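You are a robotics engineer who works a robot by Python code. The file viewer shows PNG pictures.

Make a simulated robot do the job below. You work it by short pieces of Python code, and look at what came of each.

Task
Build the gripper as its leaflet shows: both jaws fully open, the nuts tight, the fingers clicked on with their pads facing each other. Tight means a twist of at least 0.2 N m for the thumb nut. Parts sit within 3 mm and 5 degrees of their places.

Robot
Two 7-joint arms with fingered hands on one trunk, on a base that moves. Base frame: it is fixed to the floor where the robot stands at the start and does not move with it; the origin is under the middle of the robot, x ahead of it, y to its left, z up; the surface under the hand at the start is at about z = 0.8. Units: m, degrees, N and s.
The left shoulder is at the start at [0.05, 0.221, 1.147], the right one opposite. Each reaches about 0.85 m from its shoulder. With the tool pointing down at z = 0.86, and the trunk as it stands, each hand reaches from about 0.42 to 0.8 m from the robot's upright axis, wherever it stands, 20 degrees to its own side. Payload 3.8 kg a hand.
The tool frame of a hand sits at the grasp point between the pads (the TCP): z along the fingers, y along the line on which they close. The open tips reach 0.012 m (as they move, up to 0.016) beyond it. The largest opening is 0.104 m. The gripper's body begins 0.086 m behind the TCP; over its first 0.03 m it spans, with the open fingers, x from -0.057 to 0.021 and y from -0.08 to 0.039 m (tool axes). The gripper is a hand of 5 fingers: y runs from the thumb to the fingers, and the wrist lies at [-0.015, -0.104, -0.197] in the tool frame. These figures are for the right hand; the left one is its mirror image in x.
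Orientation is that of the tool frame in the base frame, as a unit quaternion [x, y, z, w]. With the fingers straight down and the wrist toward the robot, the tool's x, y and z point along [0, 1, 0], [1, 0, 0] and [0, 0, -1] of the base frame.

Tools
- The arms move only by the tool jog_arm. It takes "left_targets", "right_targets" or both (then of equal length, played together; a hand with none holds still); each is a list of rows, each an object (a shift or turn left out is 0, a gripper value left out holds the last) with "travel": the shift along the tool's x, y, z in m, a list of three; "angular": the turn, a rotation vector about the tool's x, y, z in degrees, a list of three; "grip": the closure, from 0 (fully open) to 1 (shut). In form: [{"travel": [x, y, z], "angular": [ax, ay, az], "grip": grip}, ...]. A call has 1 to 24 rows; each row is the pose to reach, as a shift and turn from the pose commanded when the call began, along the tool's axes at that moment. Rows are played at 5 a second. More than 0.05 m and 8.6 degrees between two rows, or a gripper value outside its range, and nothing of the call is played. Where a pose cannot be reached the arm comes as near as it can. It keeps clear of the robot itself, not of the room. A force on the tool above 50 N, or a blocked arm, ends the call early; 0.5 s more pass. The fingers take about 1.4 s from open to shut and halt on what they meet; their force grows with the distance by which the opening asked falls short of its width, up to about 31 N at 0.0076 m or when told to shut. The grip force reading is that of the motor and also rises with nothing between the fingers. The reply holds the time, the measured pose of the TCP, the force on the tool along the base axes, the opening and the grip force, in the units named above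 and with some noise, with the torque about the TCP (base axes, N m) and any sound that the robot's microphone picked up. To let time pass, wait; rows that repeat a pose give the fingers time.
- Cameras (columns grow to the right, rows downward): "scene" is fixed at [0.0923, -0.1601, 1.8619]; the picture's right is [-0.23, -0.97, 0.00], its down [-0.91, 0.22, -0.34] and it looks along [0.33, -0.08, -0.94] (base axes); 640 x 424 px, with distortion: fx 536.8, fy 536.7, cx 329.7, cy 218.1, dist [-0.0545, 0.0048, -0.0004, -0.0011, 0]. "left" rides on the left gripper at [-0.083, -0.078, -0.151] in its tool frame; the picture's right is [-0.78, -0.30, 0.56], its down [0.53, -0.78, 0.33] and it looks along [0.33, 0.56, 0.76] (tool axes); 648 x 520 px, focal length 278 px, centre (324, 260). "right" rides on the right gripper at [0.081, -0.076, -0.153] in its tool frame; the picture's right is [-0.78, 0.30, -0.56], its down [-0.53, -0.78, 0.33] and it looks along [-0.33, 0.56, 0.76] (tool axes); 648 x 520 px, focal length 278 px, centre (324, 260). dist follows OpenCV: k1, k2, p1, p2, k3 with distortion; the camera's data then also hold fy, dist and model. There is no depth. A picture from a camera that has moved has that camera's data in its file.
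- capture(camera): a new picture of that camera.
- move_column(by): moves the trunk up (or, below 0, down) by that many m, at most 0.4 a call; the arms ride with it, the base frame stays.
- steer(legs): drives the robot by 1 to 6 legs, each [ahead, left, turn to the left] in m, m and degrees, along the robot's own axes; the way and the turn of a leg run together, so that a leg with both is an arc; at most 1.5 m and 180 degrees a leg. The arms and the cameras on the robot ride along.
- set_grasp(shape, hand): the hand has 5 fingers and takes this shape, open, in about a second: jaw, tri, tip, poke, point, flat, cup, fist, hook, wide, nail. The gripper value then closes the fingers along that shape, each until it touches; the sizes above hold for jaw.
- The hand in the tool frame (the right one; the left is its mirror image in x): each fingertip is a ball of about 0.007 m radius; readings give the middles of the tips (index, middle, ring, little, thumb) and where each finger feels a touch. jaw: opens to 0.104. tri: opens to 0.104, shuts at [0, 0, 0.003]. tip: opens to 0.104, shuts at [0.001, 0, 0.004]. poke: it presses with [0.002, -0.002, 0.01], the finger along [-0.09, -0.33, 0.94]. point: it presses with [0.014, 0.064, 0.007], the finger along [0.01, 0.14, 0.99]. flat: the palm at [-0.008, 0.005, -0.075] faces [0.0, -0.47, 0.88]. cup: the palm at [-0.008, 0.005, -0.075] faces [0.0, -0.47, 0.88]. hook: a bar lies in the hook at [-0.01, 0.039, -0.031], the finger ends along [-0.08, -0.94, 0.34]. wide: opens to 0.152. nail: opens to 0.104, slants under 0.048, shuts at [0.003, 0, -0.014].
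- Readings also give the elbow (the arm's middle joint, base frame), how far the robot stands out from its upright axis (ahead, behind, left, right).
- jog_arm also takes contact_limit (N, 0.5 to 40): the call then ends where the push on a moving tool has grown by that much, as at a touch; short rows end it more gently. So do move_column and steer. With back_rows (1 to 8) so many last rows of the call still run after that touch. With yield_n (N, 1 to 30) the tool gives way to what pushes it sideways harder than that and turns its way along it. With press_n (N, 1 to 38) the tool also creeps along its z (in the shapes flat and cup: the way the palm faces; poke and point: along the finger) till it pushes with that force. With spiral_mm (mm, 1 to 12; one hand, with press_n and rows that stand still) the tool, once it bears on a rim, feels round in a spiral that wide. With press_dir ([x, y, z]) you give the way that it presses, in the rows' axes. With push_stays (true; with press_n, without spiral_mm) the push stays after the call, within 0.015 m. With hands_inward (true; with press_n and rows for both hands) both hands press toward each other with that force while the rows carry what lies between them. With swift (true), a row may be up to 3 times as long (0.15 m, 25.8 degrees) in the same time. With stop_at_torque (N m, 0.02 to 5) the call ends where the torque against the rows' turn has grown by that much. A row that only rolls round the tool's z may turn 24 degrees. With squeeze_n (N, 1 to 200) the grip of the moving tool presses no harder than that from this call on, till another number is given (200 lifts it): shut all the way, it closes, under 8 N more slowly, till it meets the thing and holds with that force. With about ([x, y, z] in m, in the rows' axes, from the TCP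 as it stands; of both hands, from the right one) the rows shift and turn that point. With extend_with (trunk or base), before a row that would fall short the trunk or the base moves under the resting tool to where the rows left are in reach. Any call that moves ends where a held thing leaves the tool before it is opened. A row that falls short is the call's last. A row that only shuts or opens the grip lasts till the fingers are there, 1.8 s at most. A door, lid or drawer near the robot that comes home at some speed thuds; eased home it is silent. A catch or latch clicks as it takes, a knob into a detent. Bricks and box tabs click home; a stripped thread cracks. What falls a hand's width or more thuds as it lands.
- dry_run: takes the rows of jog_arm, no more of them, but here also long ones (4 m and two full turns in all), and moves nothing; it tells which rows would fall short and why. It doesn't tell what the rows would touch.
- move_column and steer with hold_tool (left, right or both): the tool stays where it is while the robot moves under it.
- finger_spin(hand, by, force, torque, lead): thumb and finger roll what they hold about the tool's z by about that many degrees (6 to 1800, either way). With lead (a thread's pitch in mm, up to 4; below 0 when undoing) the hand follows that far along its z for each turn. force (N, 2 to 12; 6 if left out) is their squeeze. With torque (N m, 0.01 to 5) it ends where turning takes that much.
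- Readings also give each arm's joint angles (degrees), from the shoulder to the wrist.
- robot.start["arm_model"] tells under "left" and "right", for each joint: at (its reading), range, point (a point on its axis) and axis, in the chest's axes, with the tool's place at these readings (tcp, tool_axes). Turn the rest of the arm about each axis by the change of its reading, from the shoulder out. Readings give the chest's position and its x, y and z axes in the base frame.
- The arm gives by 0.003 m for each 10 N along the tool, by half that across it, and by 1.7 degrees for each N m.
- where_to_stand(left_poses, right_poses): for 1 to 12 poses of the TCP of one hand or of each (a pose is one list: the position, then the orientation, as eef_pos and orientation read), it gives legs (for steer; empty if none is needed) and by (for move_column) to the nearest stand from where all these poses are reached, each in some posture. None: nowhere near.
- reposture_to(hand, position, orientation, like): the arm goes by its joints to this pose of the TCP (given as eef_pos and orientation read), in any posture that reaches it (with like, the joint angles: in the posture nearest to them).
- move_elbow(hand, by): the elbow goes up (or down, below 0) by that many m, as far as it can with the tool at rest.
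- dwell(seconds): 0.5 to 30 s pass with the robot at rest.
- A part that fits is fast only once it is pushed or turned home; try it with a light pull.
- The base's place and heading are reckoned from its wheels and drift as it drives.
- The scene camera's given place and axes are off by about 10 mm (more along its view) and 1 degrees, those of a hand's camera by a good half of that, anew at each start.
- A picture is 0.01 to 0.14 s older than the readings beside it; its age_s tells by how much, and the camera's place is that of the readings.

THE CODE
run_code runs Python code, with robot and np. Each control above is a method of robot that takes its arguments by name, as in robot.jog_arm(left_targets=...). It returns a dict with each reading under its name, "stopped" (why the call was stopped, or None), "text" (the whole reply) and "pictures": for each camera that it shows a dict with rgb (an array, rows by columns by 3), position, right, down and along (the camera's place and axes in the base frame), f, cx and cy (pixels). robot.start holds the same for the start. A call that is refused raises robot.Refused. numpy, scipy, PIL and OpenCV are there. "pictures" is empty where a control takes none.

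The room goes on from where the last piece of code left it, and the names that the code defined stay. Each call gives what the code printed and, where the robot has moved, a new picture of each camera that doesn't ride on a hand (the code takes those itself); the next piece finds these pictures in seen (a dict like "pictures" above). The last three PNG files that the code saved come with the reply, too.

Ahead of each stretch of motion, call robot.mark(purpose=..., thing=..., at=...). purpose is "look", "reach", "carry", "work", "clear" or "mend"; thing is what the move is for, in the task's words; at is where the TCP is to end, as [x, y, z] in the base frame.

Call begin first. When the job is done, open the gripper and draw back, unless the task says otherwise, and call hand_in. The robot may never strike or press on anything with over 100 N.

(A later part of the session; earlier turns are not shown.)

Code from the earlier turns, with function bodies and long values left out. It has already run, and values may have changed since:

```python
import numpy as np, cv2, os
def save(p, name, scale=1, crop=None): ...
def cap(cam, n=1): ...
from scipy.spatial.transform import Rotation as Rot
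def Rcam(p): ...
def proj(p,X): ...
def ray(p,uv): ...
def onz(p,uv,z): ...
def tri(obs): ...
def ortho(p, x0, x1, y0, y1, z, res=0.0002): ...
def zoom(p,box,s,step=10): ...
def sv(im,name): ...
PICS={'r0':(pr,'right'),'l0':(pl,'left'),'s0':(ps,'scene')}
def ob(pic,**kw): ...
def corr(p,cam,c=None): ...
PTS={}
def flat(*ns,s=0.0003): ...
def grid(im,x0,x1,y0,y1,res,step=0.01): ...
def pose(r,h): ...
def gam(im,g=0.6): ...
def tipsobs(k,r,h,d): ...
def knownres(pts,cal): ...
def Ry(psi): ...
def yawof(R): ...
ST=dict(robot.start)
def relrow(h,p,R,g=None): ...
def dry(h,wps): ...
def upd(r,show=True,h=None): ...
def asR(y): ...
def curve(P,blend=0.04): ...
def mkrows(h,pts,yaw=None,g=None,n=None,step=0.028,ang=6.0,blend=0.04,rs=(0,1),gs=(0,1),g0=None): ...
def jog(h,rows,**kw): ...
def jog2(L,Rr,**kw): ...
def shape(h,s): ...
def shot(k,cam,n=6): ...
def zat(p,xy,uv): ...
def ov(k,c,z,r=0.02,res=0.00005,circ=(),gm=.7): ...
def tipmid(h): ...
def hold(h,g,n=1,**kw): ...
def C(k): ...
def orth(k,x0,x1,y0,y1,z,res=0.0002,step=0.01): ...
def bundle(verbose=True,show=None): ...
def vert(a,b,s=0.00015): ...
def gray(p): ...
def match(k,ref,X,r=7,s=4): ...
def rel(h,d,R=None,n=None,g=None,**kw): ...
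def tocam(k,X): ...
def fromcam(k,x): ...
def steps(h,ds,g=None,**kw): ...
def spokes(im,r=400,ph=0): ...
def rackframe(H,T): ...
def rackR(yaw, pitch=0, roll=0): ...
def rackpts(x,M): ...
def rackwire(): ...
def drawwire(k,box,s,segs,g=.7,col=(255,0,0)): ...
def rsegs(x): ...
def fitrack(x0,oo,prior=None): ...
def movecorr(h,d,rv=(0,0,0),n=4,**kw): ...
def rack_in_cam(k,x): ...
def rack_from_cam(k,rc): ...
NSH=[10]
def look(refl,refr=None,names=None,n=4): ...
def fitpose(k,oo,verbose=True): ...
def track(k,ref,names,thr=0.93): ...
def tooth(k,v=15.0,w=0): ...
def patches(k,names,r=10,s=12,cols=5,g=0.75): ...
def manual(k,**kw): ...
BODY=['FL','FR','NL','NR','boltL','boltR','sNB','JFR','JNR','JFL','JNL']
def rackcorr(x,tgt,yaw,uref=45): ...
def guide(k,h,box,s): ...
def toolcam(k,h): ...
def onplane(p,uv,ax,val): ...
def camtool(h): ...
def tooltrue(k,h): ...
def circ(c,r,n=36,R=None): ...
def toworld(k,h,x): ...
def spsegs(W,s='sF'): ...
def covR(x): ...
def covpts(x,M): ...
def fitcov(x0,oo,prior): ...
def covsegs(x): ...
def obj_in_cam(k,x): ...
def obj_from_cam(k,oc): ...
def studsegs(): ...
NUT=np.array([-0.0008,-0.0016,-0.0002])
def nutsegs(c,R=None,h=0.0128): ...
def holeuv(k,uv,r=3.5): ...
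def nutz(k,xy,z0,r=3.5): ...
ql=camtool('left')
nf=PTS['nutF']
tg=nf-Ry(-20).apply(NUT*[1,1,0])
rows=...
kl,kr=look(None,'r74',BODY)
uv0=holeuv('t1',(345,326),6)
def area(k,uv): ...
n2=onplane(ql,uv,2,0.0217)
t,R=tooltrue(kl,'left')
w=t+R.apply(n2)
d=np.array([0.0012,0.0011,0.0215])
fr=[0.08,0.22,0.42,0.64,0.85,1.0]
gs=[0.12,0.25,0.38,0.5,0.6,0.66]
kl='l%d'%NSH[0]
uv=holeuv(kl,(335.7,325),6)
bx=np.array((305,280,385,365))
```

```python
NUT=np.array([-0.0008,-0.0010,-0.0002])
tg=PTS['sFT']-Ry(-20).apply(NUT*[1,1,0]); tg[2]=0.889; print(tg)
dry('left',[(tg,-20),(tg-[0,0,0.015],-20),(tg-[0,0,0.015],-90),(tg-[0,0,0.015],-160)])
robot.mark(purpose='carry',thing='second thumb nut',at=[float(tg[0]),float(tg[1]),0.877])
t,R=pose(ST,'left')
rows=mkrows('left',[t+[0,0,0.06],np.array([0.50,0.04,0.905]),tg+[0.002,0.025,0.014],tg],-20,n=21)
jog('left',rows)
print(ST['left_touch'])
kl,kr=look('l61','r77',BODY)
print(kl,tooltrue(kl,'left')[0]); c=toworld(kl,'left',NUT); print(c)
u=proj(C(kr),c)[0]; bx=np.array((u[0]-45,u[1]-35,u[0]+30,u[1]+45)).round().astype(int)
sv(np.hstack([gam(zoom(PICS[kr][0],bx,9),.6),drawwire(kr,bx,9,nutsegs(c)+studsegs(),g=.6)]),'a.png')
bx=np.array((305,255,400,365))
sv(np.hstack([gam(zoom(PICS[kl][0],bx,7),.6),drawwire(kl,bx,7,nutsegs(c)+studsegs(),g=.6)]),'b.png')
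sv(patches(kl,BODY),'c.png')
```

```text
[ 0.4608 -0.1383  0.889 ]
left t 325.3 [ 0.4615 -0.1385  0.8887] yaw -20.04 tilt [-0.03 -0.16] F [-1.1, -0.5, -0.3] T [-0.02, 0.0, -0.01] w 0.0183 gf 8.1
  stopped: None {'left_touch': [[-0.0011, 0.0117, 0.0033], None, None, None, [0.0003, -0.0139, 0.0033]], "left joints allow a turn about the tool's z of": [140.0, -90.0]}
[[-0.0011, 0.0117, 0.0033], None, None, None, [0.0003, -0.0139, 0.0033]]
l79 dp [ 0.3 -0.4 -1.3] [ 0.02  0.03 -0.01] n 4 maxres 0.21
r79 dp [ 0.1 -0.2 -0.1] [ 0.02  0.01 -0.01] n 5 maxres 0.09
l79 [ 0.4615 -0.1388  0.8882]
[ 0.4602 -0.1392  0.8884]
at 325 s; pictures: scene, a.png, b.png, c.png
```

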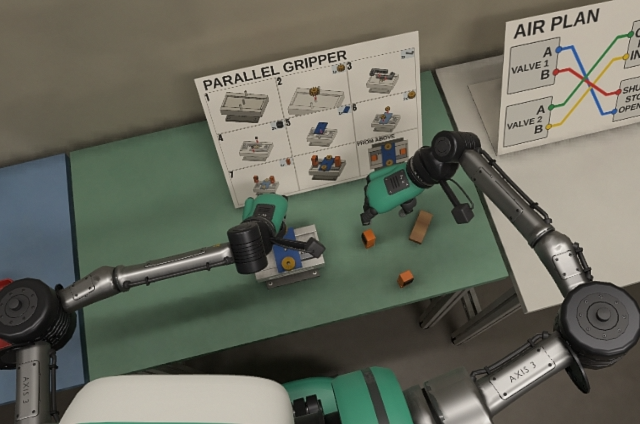

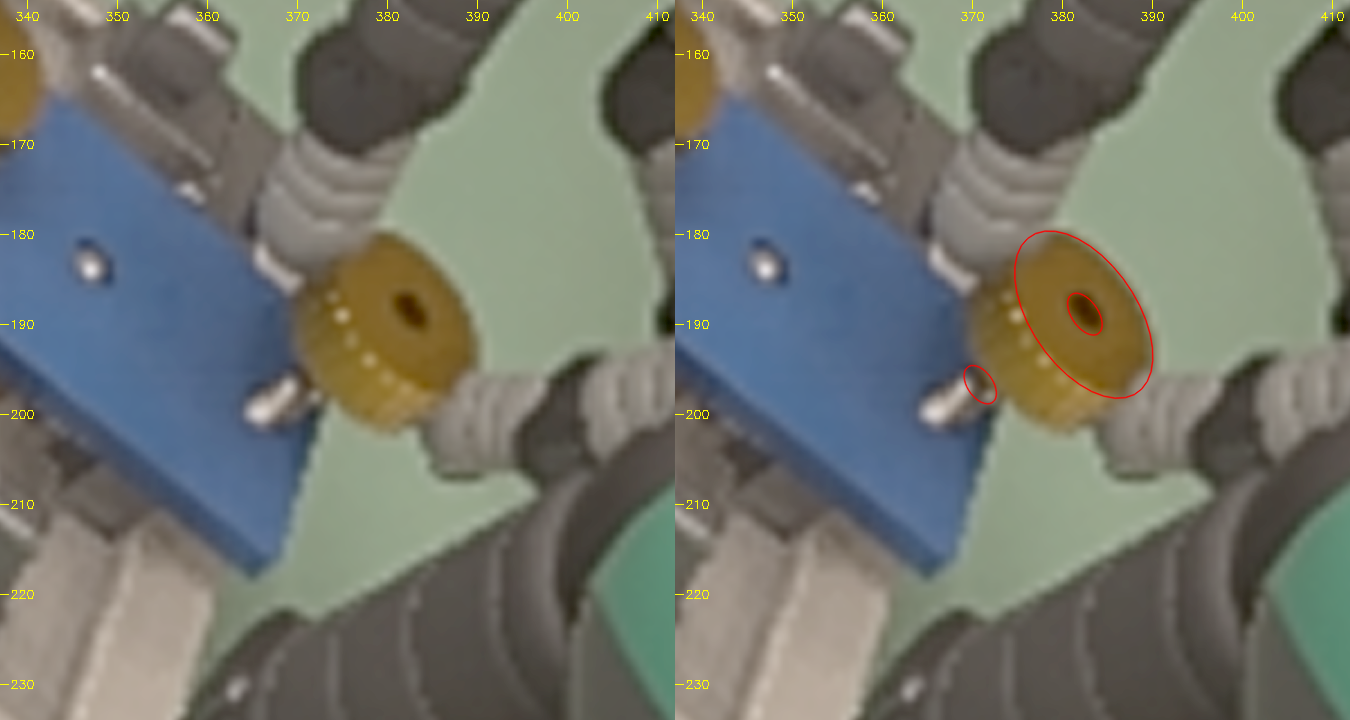

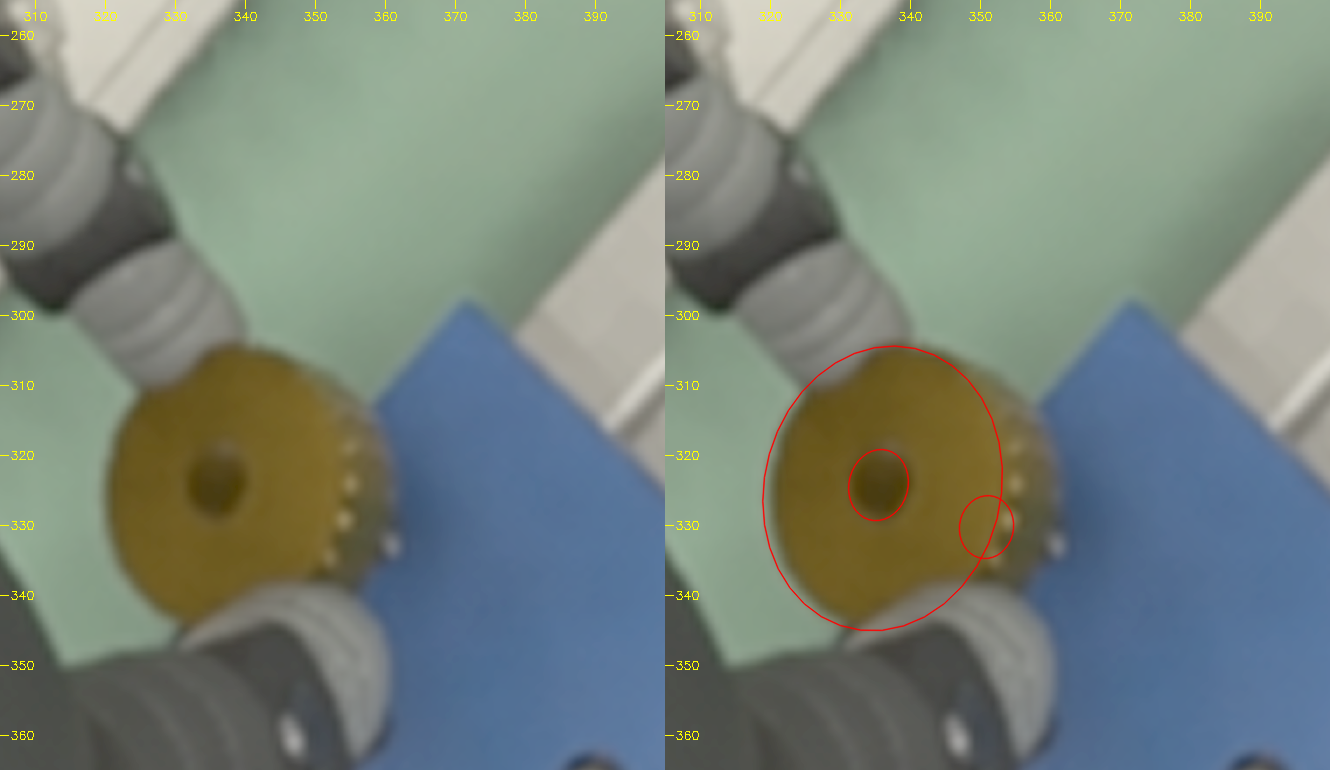

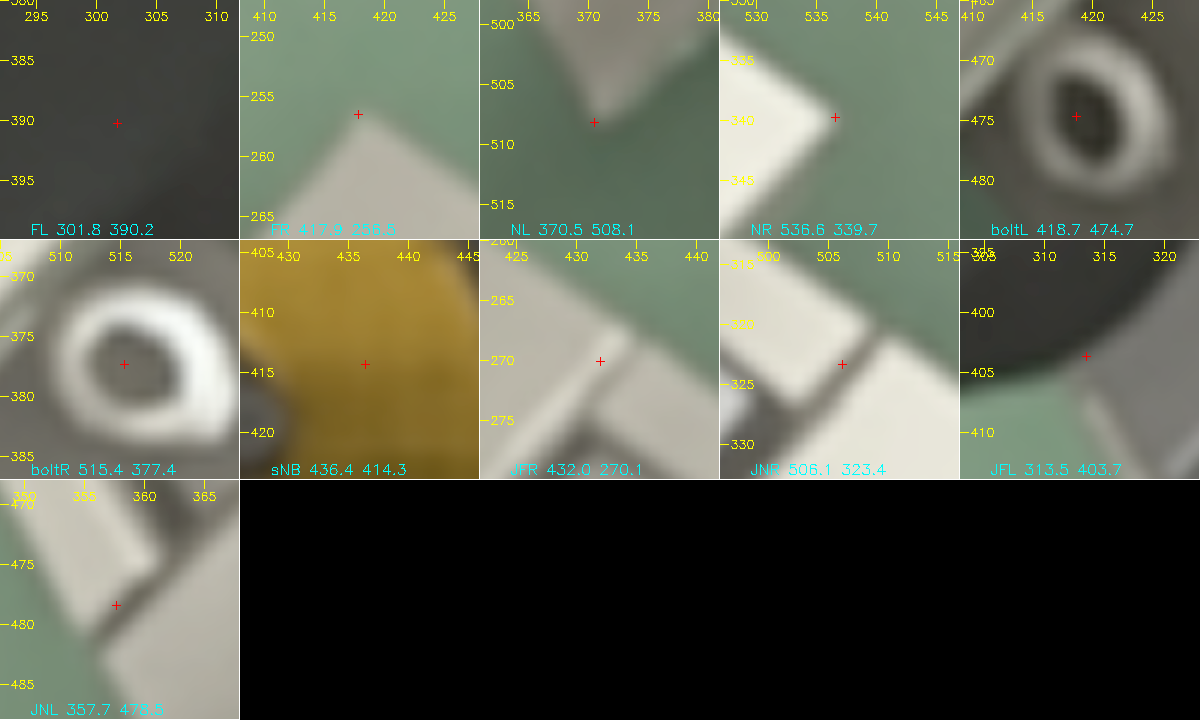

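```python
X=tri([(C(kl),np.array([335.8,324.0])),(C(kr),np.array([382.6,188.6]))]); print(X)
X=np.array(X[0]); d=PTS['sFT']-X; d[2]=0; print(d)
d=np.clip(d,-0.001,0.001)
steps('left',[d+[0,0,-z] for z in(0.003,0.0055,0.0075,0.009,0.0105,0.012,0.0133)],contact_limit=2.5)
print(ST['left_touch'])
kl,kr=look(kl,kr,BODY)
print(kl,tooltrue(kl,'left')[0])
c=toworld(kl,'left',NUT); print(c, nutz(kr,PTS['sFT'][:2],c[2],r=3.2))
bx=np.array((345,165,420,245)); A=drawwire(kr,bx,9,nutsegs(c),g=.6)
bx=np.array((305,262,400,365)); B=drawwire(kl,bx,7,nutsegs(c),g=.6)
sv(np.hstack([A[:720],B[:720]]),'a.png')
```

```text
(array([ 0.4598, -0.1397,  0.889 ]), [array([-0.1, -0.1]), array([-0., -0.])])
[-0.0002  0.001   0.    ]
left t 327.0 [ 0.4625 -0.1376  0.8762] yaw -20.04 tilt [ 0.04 -0.25] F [-0.4, -0.1, 0.4] T [0.05, -0.01, -0.03] w 0.0192 gf 8.0
  stopped: None {'left_touch': [[-0.0016, 0.012, 0.0042], None, None, None, [0.0008, -0.0126, 0.0028]], "left joints allow a turn about the tool's z of": [140.0, -90.0]}
[[-0.0016, 0.012, 0.0042], None, None, None, [0.0008, -0.0126, 0.0028]]
l80 dp [ 0.2  0.2 -0.6] [-0.05 -0.   -0.12] n 6 maxres 0.14
r80 dp [ 0.1 -0.2 -0.2] [0.   0.01 0.02] n 9 maxres 0.16
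l80 [ 0.4604 -0.1384  0.8768]
[ 0.4591 -0.1388  0.877 ] (np.float64(0.87765), np.float64(0.08), array([375.94, 192.81]))
at 327 s; pictures: scene, a.png
```

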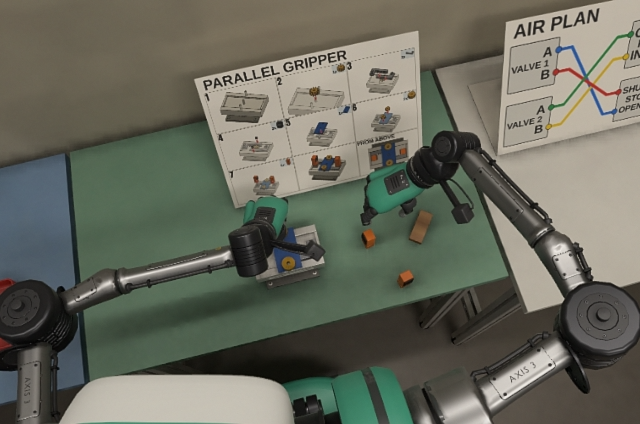

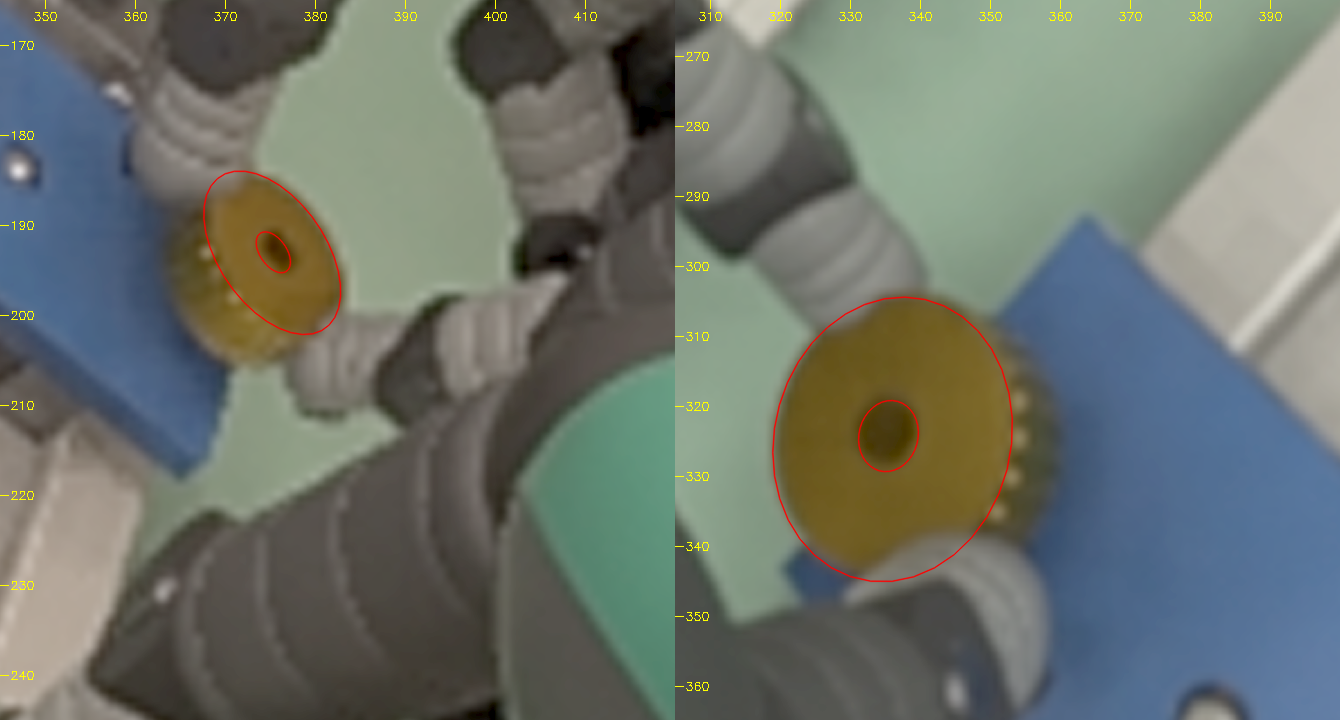

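```python
robot.mark(purpose='work',thing='second thumb nut',at=[0.4608,-0.1384,0.8745])
r=robot.finger_spin(hand='left',by=720,force=6,torque=0.3,lead=1.1)
upd(r,h='left')
kl,kr=look(kl,kr,BODY)
print(kl,tooltrue(kl,'left')[0]); print(nutz(kr,PTS['sFT'][:2],0.875,r=3.2),nutz(kr,PTS['sNT'][:2],0.875))
c=np.r_[PTS['sFT'][:2],0.8746]
bx=np.array((345,165,420,245)); A=drawwire(kr,bx,9,nutsegs(c),g=.6)
bx=np.array((305,262,400,365)); B=drawwire(kl,bx,7,nutsegs(c),g=.6)
sv(np.hstack([A[:720],B[:720]]),'a.png')
```

```text
left t 365.0 [ 0.4603 -0.1372  0.8738] yaw -20.04 tilt [-0.06 -0.32] F [0.4, 0.2, 0.5] T [-0.01, 0.01, -0.01] w 0.0287 gf 0.1
  stopped: None {'fingers rolled': 718.0, 'strokes': 19}
l81 dp [-0.3 -0.7 -1.7] [-0.02  0.01 -0.04] n 8 maxres 0.54
r81 dp [ 0.1 -0.1 -0. ] [0.02 0.01 0.01] n 9 maxres 0.09
l81 [ 0.4604 -0.1383  0.874 ]
(np.float64(0.8747), np.float64(0.04), array([374.33, 194.07])) (np.float64(0.87475), np.float64(0.2), array([333.31, 159.38]))
at 365 s; pictures: scene, a.png
```

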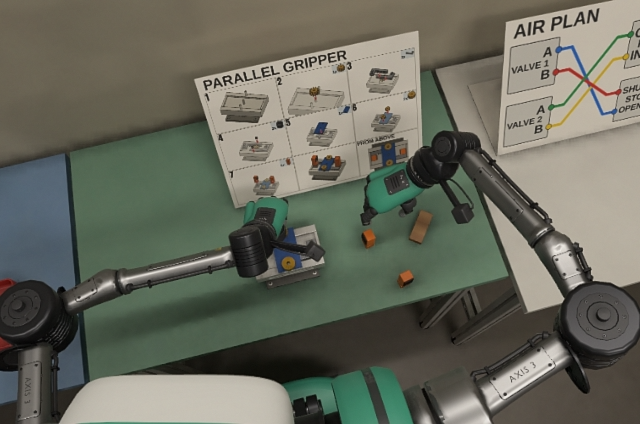

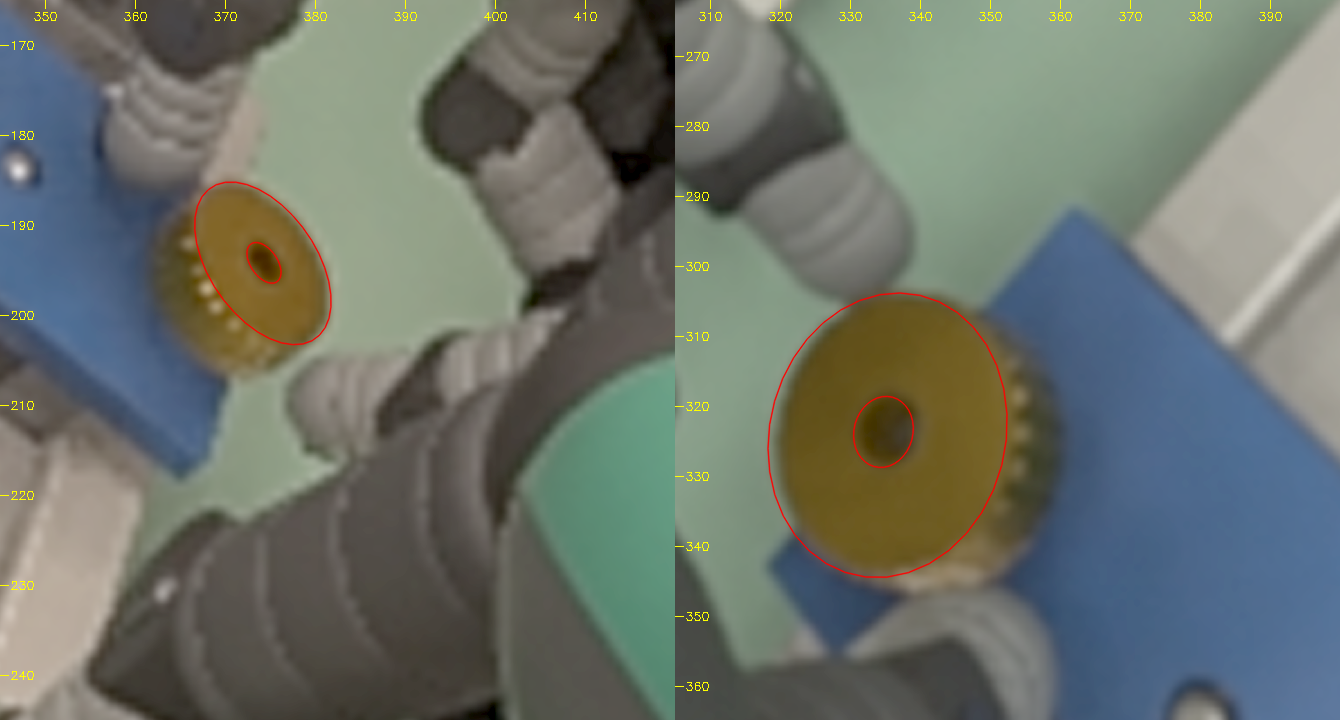

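```python
jog('left',[{'travel':[0,0,-0.005],'grip':0.68},{'travel':[0,0,-0.012],'grip':0.6},{'travel':[0,0,-0.015],'grip':0.5}])
shape('left','tri')
kl,kr=look(kl,kr,BODY); t,R=tooltrue(kl,'left'); nn=R.inv().apply(c-t); print(nn)
uv=holeuv(kl,proj(ql,nn)[0],6); print(uv,proj(ql,nn)[0],onplane(ql,uv,2,nn[2]))
bx=np.array((305,262,400,365)); sv(drawwire(kl,bx,7,nutsegs(c),g=.6),'a.png')
```

```text
left t 366.3 [ 0.4595 -0.1383  0.8882] yaw -20.04 tilt [-0.06 -0.32] F [-0.2, -0.5, 0.7] T [0.02, -0.01, 0.02] w 0.0517 gf 0.0
  stopped: None {"left joints allow a turn about the tool's z of": [140.0, -90.0]}
left t 367.2 [ 0.4594 -0.1384  0.8881] yaw -20.04 tilt [-0.06 -0.32] F [-0.1, 0.1, 0.4] T [0.01, 0.03, 0.0] w 0.0999 gf 0.1
[[-0.0089  0.0579  0.003 ]
 [ 0.0092  0.0533  0.0038]
 [ 0.0252 -0.0069 -0.056 ]
 [ 0.0361 -0.0094 -0.0611]
 [ 0.0001 -0.0586  0.0024]]
l82 dp [-0.5 -0.1  0.4] [ 0.05 -0.    0.09] n 7 maxres 0.08
r82 dp [ 0.1 -0.1 -0.1] [ 0.02  0.01 -0.01] n 8 maxres 0.05
[-0.0005 -0.0007  0.0135]
[345.7662 326.7752] [345.7371 327.3359] [-0.0006 -0.0004  0.0135]
at 367 s; pictures: scene, a.png
```

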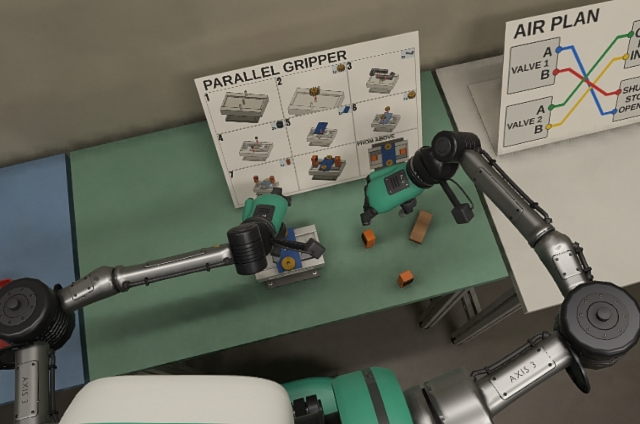

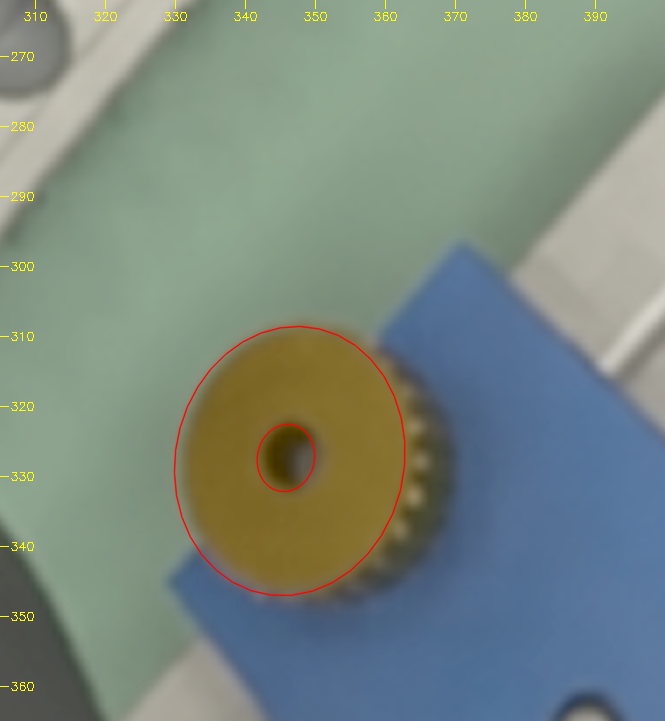

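```python
d=np.array([-0.0003,-0.0008,0.0135])
jog('left',[{'travel':(d*f).tolist(),'grip':g} for f,g in zip([0.03,0.12,0.3,0.55,0.82,1.0],[0.14,0.28,0.42,0.54,0.63,0.68])])
hold('left',1.0,squeeze_n=200)
print(ST['left_touch'],np.array(ST['left_fingertips'])[[0,1,4]])
kl,kr=look(kl,None,BODY); t,R=tooltrue(kl,'left'); nn=R.inv().apply(c-t); print(nn)
k0=kl
rows=[{'angular':[0,0,2.5*(i+1)]} for i in range(24)]
r=jog('left',rows,stop_at_torque=0.3,about=[-0.0006,0.0,0])
print(ST['left_touch'],np.array(ST['left_fingertips'])[[0,1,4]])
kl,kr=look(k0,'r82',BODY); t,R=tooltrue(kl,'left'); print(R.inv().apply(c-t))
bx=np.array((305,280,385,365))
sv(np.hstack([drawwire(k,bx,8,[],g=.6) for k in(k0,kl)]),'a.png')
```

```text
left t 369.9 [ 0.4594 -0.1382  0.8751] yaw -20.04 tilt [-0.06 -0.32] F [-0.2, -0.2, 0.4] T [0.0, -0.02, -0.01] w 0.0555 gf 0.1
  stopped: None {"left joints allow a turn about the tool's z of": [140.0, -90.0]}
left t 371.7 [ 0.4595 -0.1381  0.8751] yaw -20.04 tilt [ 0.04 -0.25] F [-0.1, 0.1, 0.4] T [0.02, 0.01, -0.02] w 0.0231 gf 0.0
  stopped: None {'left_mean force': [0.38, 0.13, 0.05], 'left_touch': [None, [0.0062, 0.0127, 0.0048], None, None, None], 'right_mean force': [-0.14, -0.21, 0.2], "left joints allow a turn about the tool's z of": [140.0, -90.0]}
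[None, [0.0062, 0.0127, 0.0048], None, None, None] [[-0.0082  0.0209  0.0044]
 [ 0.009   0.017   0.0054]
 [-0.0007 -0.0208  0.0033]]
l83 dp [ 0.9  0.7 -0.4] [-0.03  0.02 -0.05] n 7 maxres 0.12
[-0.0001  0.0002 -0.0001]
left t 377.2 [ 0.46   -0.1377  0.8752] yaw -79.90 tilt [-0.12  0.1 ] F [-2.2, 3.7, 0.4] T [0.02, 0.01, 0.05] w 0.014 gf 30.8
  stopped: None {'left_touch': [[-0.0082, 0.0099, 0.0032], [0.0089, 0.01, 0.003], None, None, [-0.0007, -0.011, 0.0019]], "left joints allow a turn about the tool's z of": [80.0, -150.0]}
[[-0.0082, 0.0099, 0.0032], [0.0089, 0.01, 0.003], None, None, [-0.0007, -0.011, 0.0019]] [[-0.0105  0.0127  0.0037]
 [ 0.0118  0.0126  0.003 ]
 [-0.0028 -0.0157  0.0023]]
l84 dp [-0.2 -0.9 -0.1] [ 0.03 -0.01 -0.01] n 1 maxres 0.04
r84 dp [ 0.1 -0.1 -0.1] [ 0.02 -0.    0.02] n 6 maxres 0.28
[ 0.0003  0.0002 -0.0004]
at 377 s; pictures: scene, a.png
```

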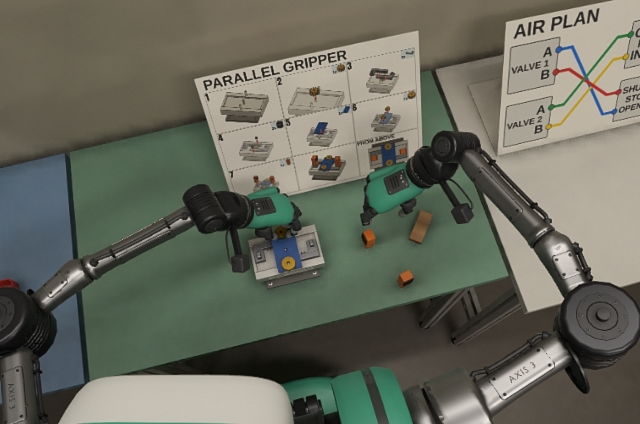

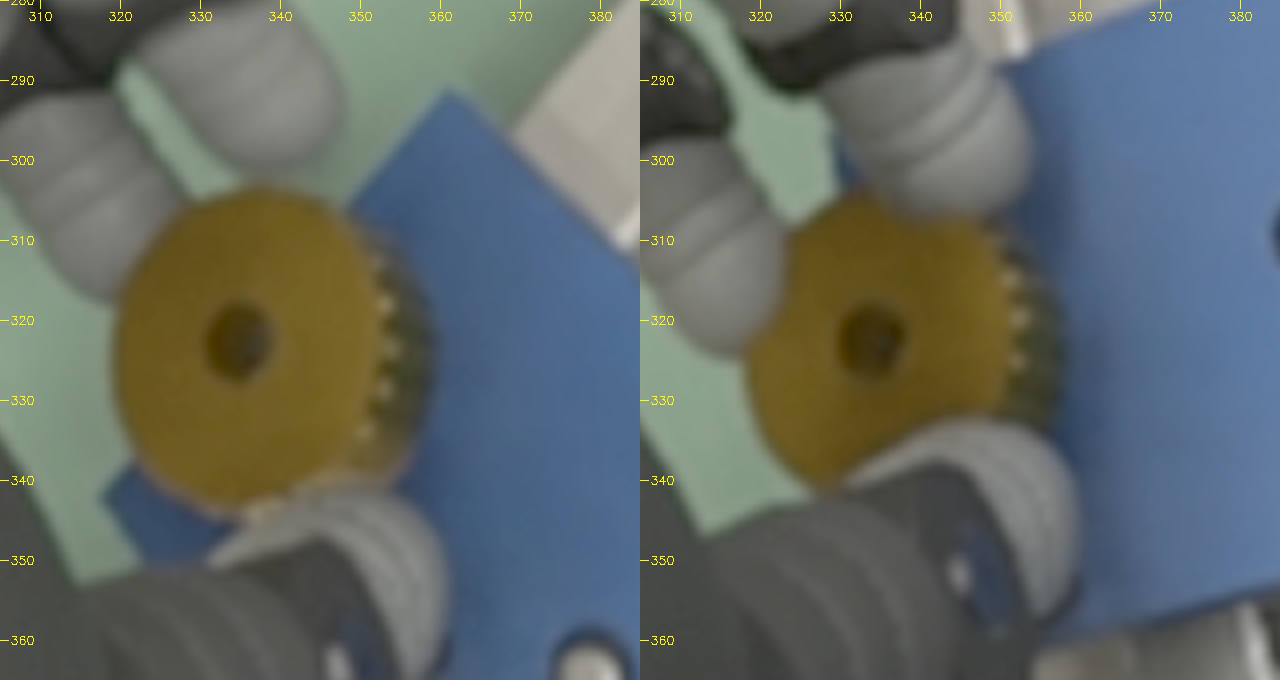

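```python
k0=kl
rows=[{'angular':[0,0,2.5*(i+1)]} for i in range(24)]
r=jog('left',rows,stop_at_torque=0.27,about=[-0.0002,0.0002,0])
print(ST['left_touch'],np.array(ST['left_fingertips'])[[0,1,4]])
kl,kr=look(k0,'r82',BODY); t,R=tooltrue(kl,'left'); print(R.inv().apply(c-t))
bx=np.array((305,280,385,365))
sv(np.hstack([drawwire(k,bx,8,[],g=.6) for k in(k0,kl)]),'a.png')
```

```text
left t 382.8 [ 0.4592 -0.1373  0.8739] yaw -139.69 tilt [-0.1   0.05] F [-0.3, 4.1, 0.0] T [0.01, 0.05, 0.21] w 0.0152 gf 31.1
  stopped: None {'left_touch': [[-0.0051, 0.012, 0.0038], [0.0058, 0.011, 0.0045], None, None, [-0.0006, -0.0124, 0.0022]], "left joints allow a turn about the tool's z of": [20.0, -210.0]}
[[-0.0051, 0.012, 0.0038], [0.0058, 0.011, 0.0045], None, None, [-0.0006, -0.0124, 0.0022]] [[-0.0062  0.0149  0.0037]
 [ 0.0089  0.0134  0.0044]
 [-0.0003 -0.0173  0.002 ]]
l85 dp [-0.8 -0.6  0.6] [-0.   -0.07 -0.04] n 4 maxres 0.32
r85 dp [ 0.  -0.3  0.3] [0.02 0.01 0.  ] n 5 maxres 0.18
[-0.0008 -0.0007 -0.0006]
at 383 s; pictures: scene, a.png
```

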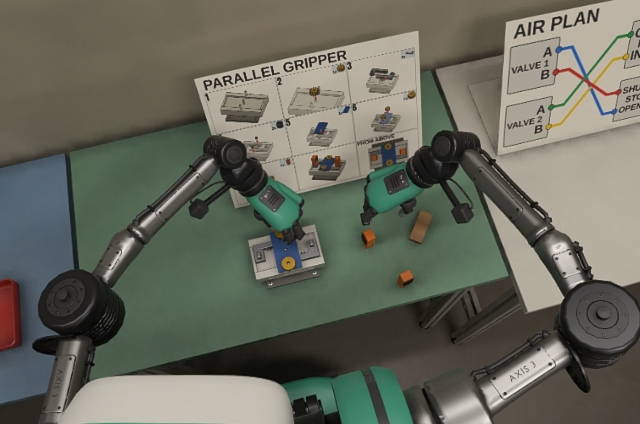

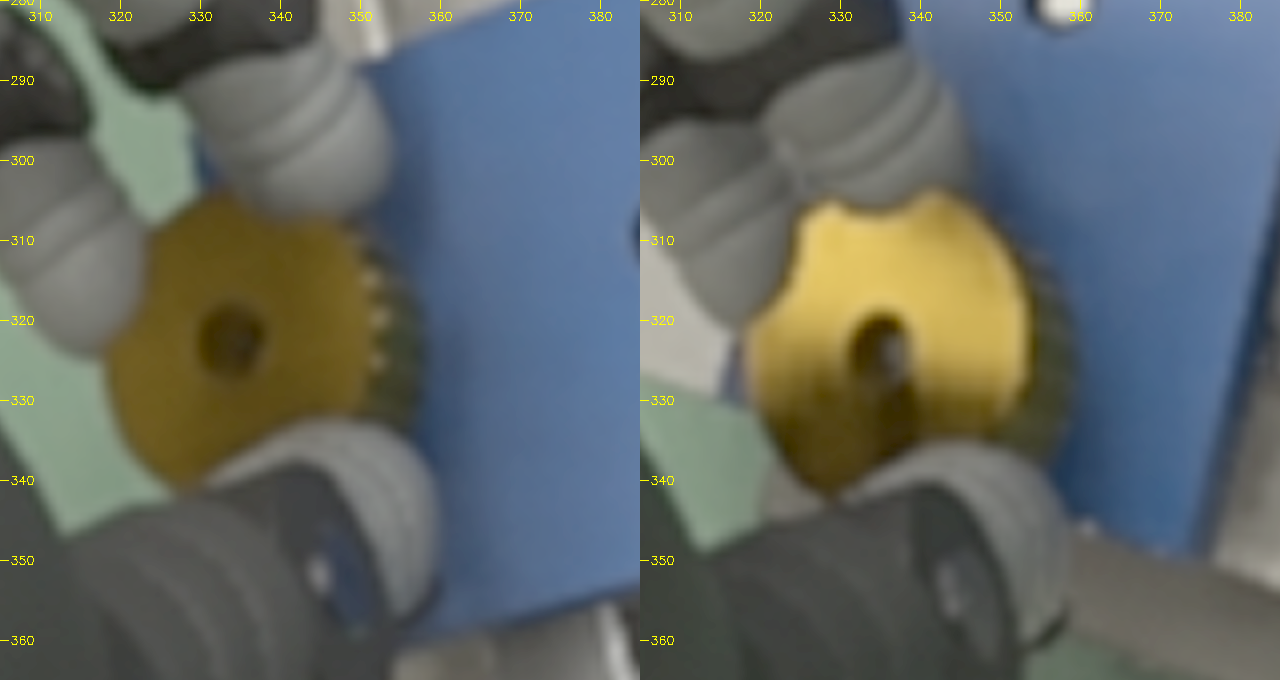

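```python
k0=kl
rows=[{'angular':[0,0,1.5*(i+1)]} for i in range(12)]
r=jog('left',rows,stop_at_torque=0.11,about=[-0.0006,-0.0003,0])
print(ST['left_touch'],np.array(ST['left_fingertips'])[[0,1,4]])
kl,kr=look(k0,'r82',BODY); t,R=tooltrue(kl,'left'); print(R.inv().apply(c-t))
bx=np.array((305,280,385,365))
sv(np.hstack([drawwire(k,bx,8,[],g=.6) for k in(k0,kl)]),'a.png')
```

```text
left t 387.0 [ 0.4528 -0.1417  0.877 ] yaw -158.15 tilt [-0.29 -0.63] F [-13.1, -0.1, 2.4] T [0.02, 0.06, 0.04] w 0.0 gf 30.6
  stopped: None {'left_touch': [[-0.005, 0.0045, 0.004], None, None, None, None], "left joints allow a turn about the tool's z of": [0.0, -220.0]}
[[-0.005, 0.0045, 0.004], None, None, None, None] [[-0.0077  0.0073  0.0039]
 [ 0.0078  0.009   0.0052]
 [ 0.0087  0.006  -0.0045]]
l86 dp [ 0.3 -0.1  0.1] [0.02 0.02 0.03] n 4 maxres 0.12
r86 dp [ 0.8  0.1 -0.7] [-0.01  0.07  0.02] n 3 maxres 1.12
[-0.0008 -0.0082  0.0025]
at 387 s; pictures: scene, a.png
```

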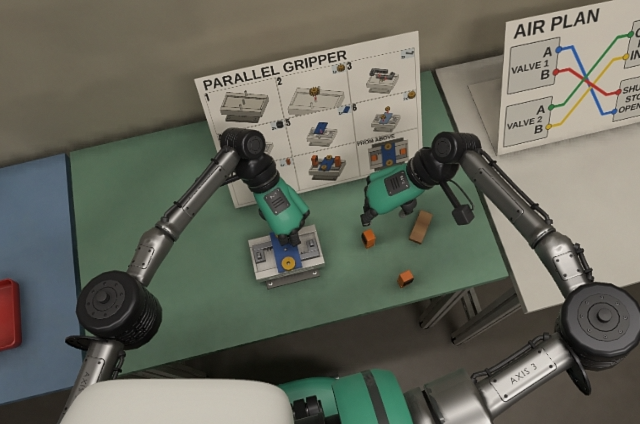

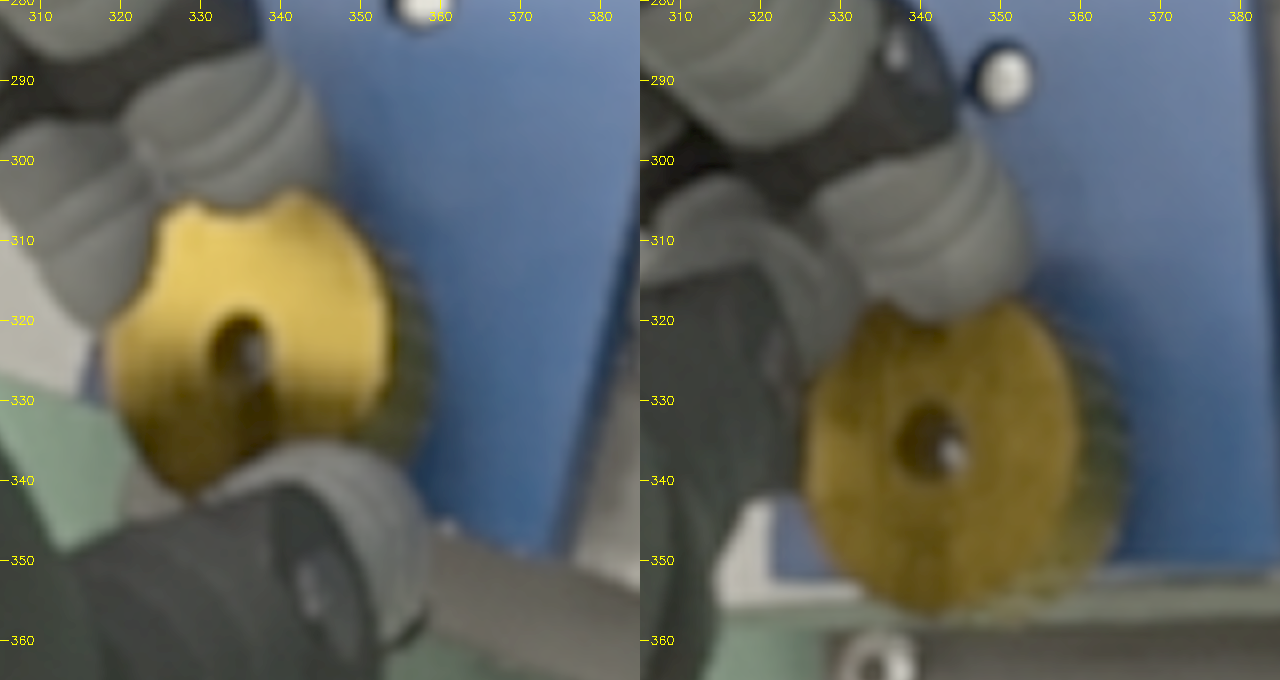

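```python
robot.mark(purpose='mend',thing='second thumb nut',at=[0.4600,-0.1385,0.8737])
jog('left',[{'grip':0.88,'travel':[0,0,-0.003]},{'grip':0.74,'travel':[0,0,-0.008]},{'grip':0.62,'travel':[0,0,-0.011]}])
Rt=Ry(-95)*Rot.from_euler('x',-3,degrees=True)
t,R=pose(ST,'left')
tg=np.r_[PTS['sFT'][:2],0.8746]-Rt.apply([-0.0005,0.0003,-0.001]); tg[2]=0.881
jog('left',mkrows('left',[tg],Rt,n=10,g=0.62))
kl,kr=look('l74','r82',BODY); t,R=tooltrue(kl,'left'); nn=R.inv().apply(c-t); print(t,nn)
print(np.array(ST['left_fingertips'])[[0,1,4]])
uv=holeuv(kl,proj(ql,nn)[0],6); print(uv,proj(ql,nn)[0],onplane(ql,uv,2,nn[2]))
bx=np.array((305,262,400,365)); sv(drawwire(kl,bx,7,nutsegs(c),g=.6),'a.png'); sv(patches(kl,BODY),'b.png')
```

```text
left t 388.1 [ 0.4597 -0.1401  0.887 ] yaw -157.83 tilt [ 0.16 -0.38] F [0.8, -0.8, 0.4] T [0.02, -0.01, 0.0] w 0.036 gf 0.1
  stopped: None {"left joints allow a turn about the tool's z of": [0.0, -220.0]}
left t 390.6 [ 0.4607 -0.1368  0.8799] yaw -94.93 tilt [-0.11 -2.63] F [0.6, 0.6, 0.1] T [0.02, -0.03, -0.02] w 0.0395 gf 0.1
  stopped: None {"left joints allow a turn about the tool's z of": [70.0, -170.0]}
l87 dp [-0.2 -0.9  0.5] [0.17 0.02 0.09] n 2 maxres 0.34
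r87 dp [ 0.1 -0.1 -0.6] [0.02 0.02 0.03] n 6 maxres 0.10
[ 0.4604 -0.1388  0.8807] [-0.0008 -0.0003  0.0061]
[[-0.0086  0.0273  0.0038]
 [ 0.0093  0.0265  0.004 ]
 [-0.0003 -0.0281  0.0033]]
[340.3811 323.7623] [340.1707 324.7929] [-0.0012  0.0002  0.0061]
at 391 s; pictures: scene, a.png, b.png
```

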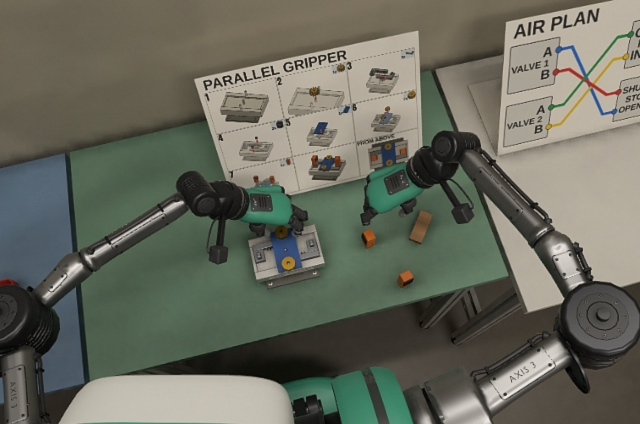

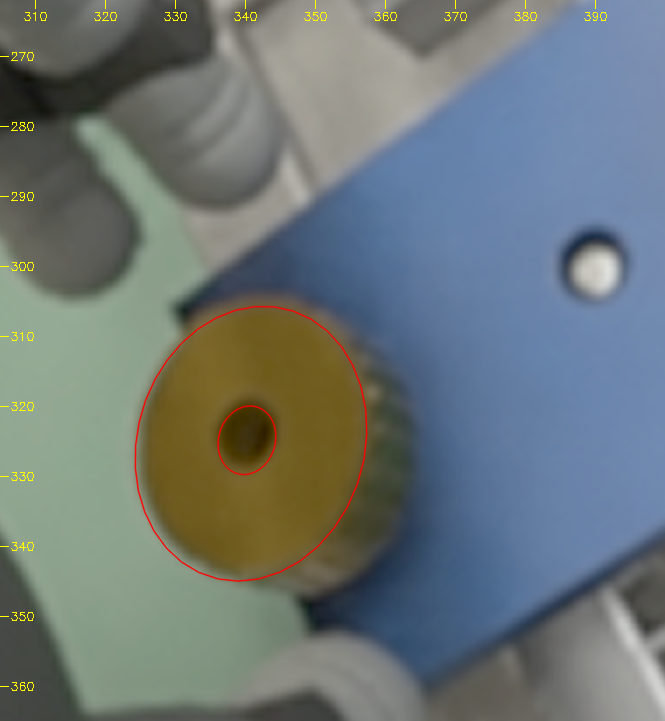

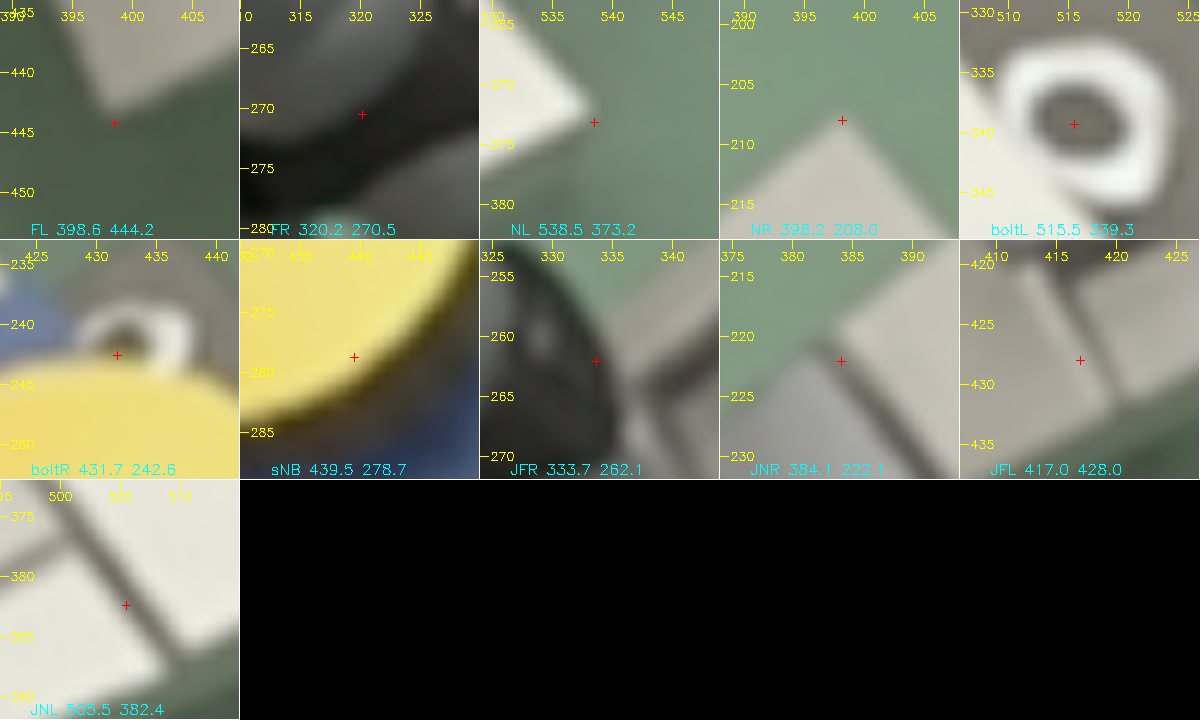

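```python
robot.mark(purpose='work',thing='second thumb nut',at=[0.4600,-0.1388,0.8736])
d=np.array([-0.0005,-0.0001,0.0072])
jog('left',[{'travel':(d*f).tolist(),'grip':g} for f,g in zip([0.4,0.75,1.0],[0.64,0.67,0.69])],contact_limit=4)
hold('left',1.0,n=2,squeeze_n=27)
print(ST['left_touch'],np.array(ST['left_fingertips'])[[0,1,4]])
kl,kr=look(kl,None,BODY); t,R=tooltrue(kl,'left'); nn=R.inv().apply(c-t); print(nn)
k0=kl
ax=pose(ST,'left')[1].inv().apply([0,0,-1.])
rows=[{'angular':(ax*2.0*(i+1)).tolist()} for i in range(20)]
r=jog('left',rows,stop_at_torque=0.28,about=[-0.0005,0.0003,0.003])
print(ST['left_touch'],np.array(ST['left_fingertips'])[[0,1,4]])
kl,kr=look(k0,'r82',BODY); t,R=tooltrue(kl,'left'); print(R.inv().apply(c-t))
bx=np.array((305,280,385,365))
sv(np.hstack([drawwire(k,bx,8,[],g=.6) for k in(k0,kl)]),'a.png')
```

```text
left t 391.6 [ 0.4606 -0.137   0.8727] yaw -95.04 tilt [-0.23 -2.63] F [0.0, -0.7, 0.6] T [0.01, 0.02, -0.02] w 0.0315 gf 0.0
  stopped: None {"left joints allow a turn about the tool's z of": [70.0, -170.0]}
left t 393.4 [ 0.4608 -0.1365  0.8727] yaw -95.16 tilt [-0.12 -2.63] F [0.2, 1.8, 0.8] T [0.04, 0.0, -0.08] w 0.0171 gf 27.0
  stopped: None {'left_mean force': [-0.07, 0.72, 0.37], 'left_touch': [[-0.0071, 0.0121, 0.0026], [0.0073, 0.0123, 0.0033], None, None, [-0.0005, -0.011, 0.0023]], 'right_mean force': [0.11, 0.09, 0.04], "left joints allow a turn about the tool's z of": [70.0, -170.0]}
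[[-0.0071, 0.0121, 0.0026], [0.0073, 0.0123, 0.0033], None, None, [-0.0005, -0.011, 0.0023]] [[-0.0089  0.0151  0.0026]
 [ 0.0088  0.0151  0.0039]
 [ 0.0008 -0.0162  0.0022]]
l88 dp [ 0.8 -0.8  0.7] [0.06 0.02 0.06] n 9 maxres 0.75
[-0.0007  0.0001 -0.0012]
left t 398.5 [ 0.4618 -0.1382  0.873 ] yaw -123.25 tilt [-1.41 -2.33] F [1.3, 0.0, 0.1] T [0.06, -0.02, 0.27] w 0.0156 gf 26.3
  stopped: stopped in row 16 (left hand): the torque grew by the amount asked; the commanded pose is now the measured one {'left_touch': [[-0.0081, 0.0113, 0.0034], [0.0057, 0.0108, 0.0038], None, None, [-0.0018, -0.0117, 0.0029]], "left joints allow a turn about the tool's z of": [30.0, -190.0], 'stopped in row 16 (left hand)': 'the torque grew by the amount asked; the commanded pose is now the measured one'}
[[-0.0081, 0.0113, 0.0034], [0.0057, 0.0108, 0.0038], None, None, [-0.0018, -0.0117, 0.0029]] [[-0.0104  0.0151  0.004 ]
 [ 0.0082  0.0139  0.0028]
 [-0.0018 -0.0165  0.0022]]
l89 dp [-1.1 -1.4 -0.3] [ 0.05 -0.01  0.04] n 5 maxres 0.50
r89 dp [-0.  -0.2 -0.2] [0.01 0.01 0.02] n 5 maxres 0.10
[-0.0018  0.0003 -0.0013]
at 398 s; pictures: scene, a.png
```

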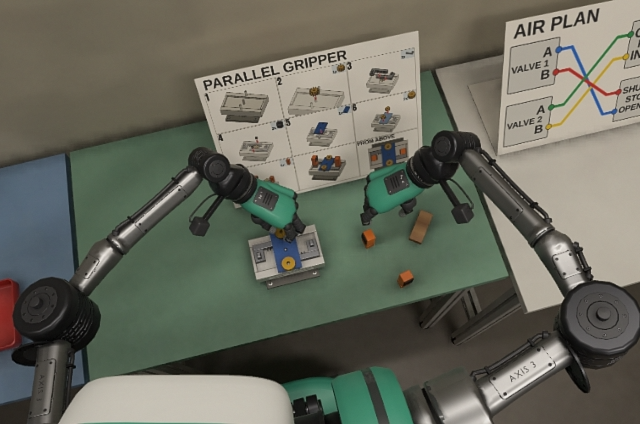

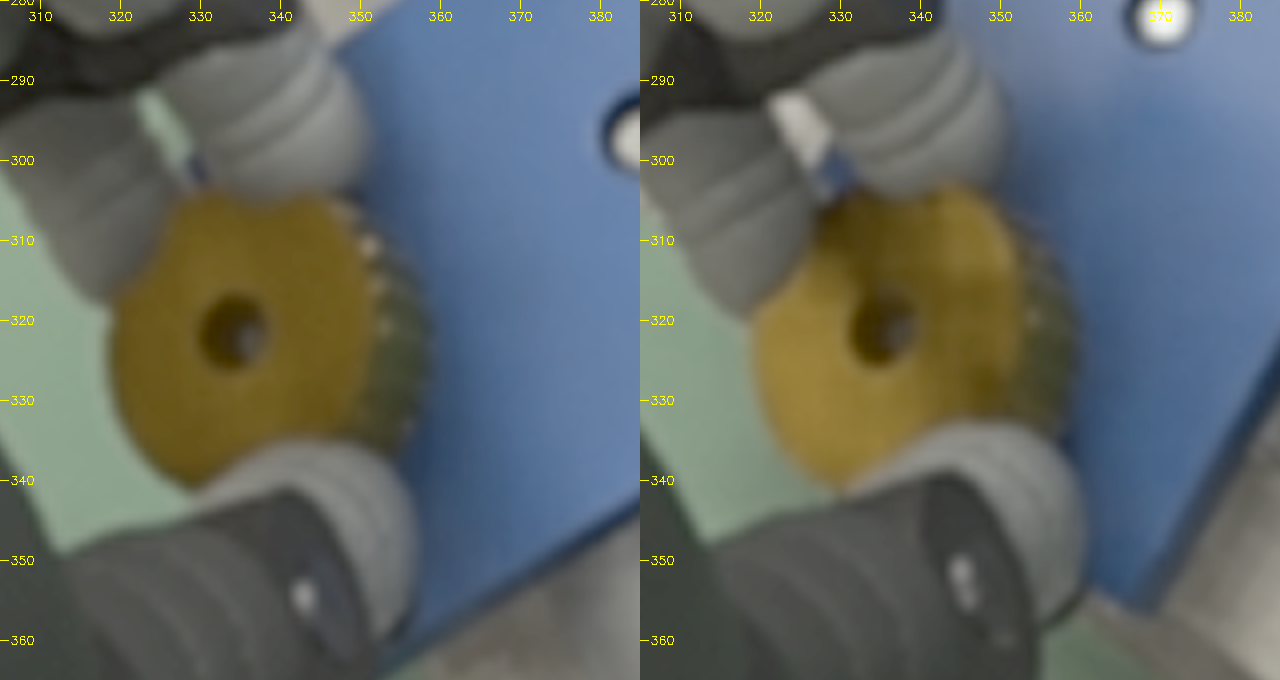

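```python
ax=pose(ST,'left')[1].inv().apply([0,0,-1.])
rows=[{'angular':(ax*1.5*(i+1)).tolist()} for i in range(6)]
r=jog('left',rows,stop_at_torque=0.07,about=[-0.001,0.0003,0.003])
print(ST['left_touch'],np.array(ST['left_fingertips'])[[0,1,4]])
```

```text
left t 400.5 [ 0.4621 -0.1383  0.8731] yaw -128.79 tilt [-1.7  -2.07] F [0.7, 0.2, 0.4] T [0.0, 0.01, 0.29] w 0.0155 gf 26.6
  stopped: stopped in row 5 (left hand): the torque grew by the amount asked; the commanded pose is now the measured one {'left_touch': [[-0.0073, 0.0126, 0.0042], [0.0064, 0.0111, 0.0032], None, None, [0.0005, -0.0107, 0.0039]], "left joints allow a turn about the tool's z of": [30.0, -200.0], 'stopped in row 5 (left hand)': 'the torque grew by the amount asked; the commanded pose is now the measured one'}
[[-0.0073, 0.0126, 0.0042], [0.0064, 0.0111, 0.0032], None, None, [0.0005, -0.0107, 0.0039]] [[-0.0106  0.0158  0.0041]
 [ 0.0088  0.014   0.0037]
 [-0.0007 -0.0158  0.0019]]
at 400 s; pictures: scene
```

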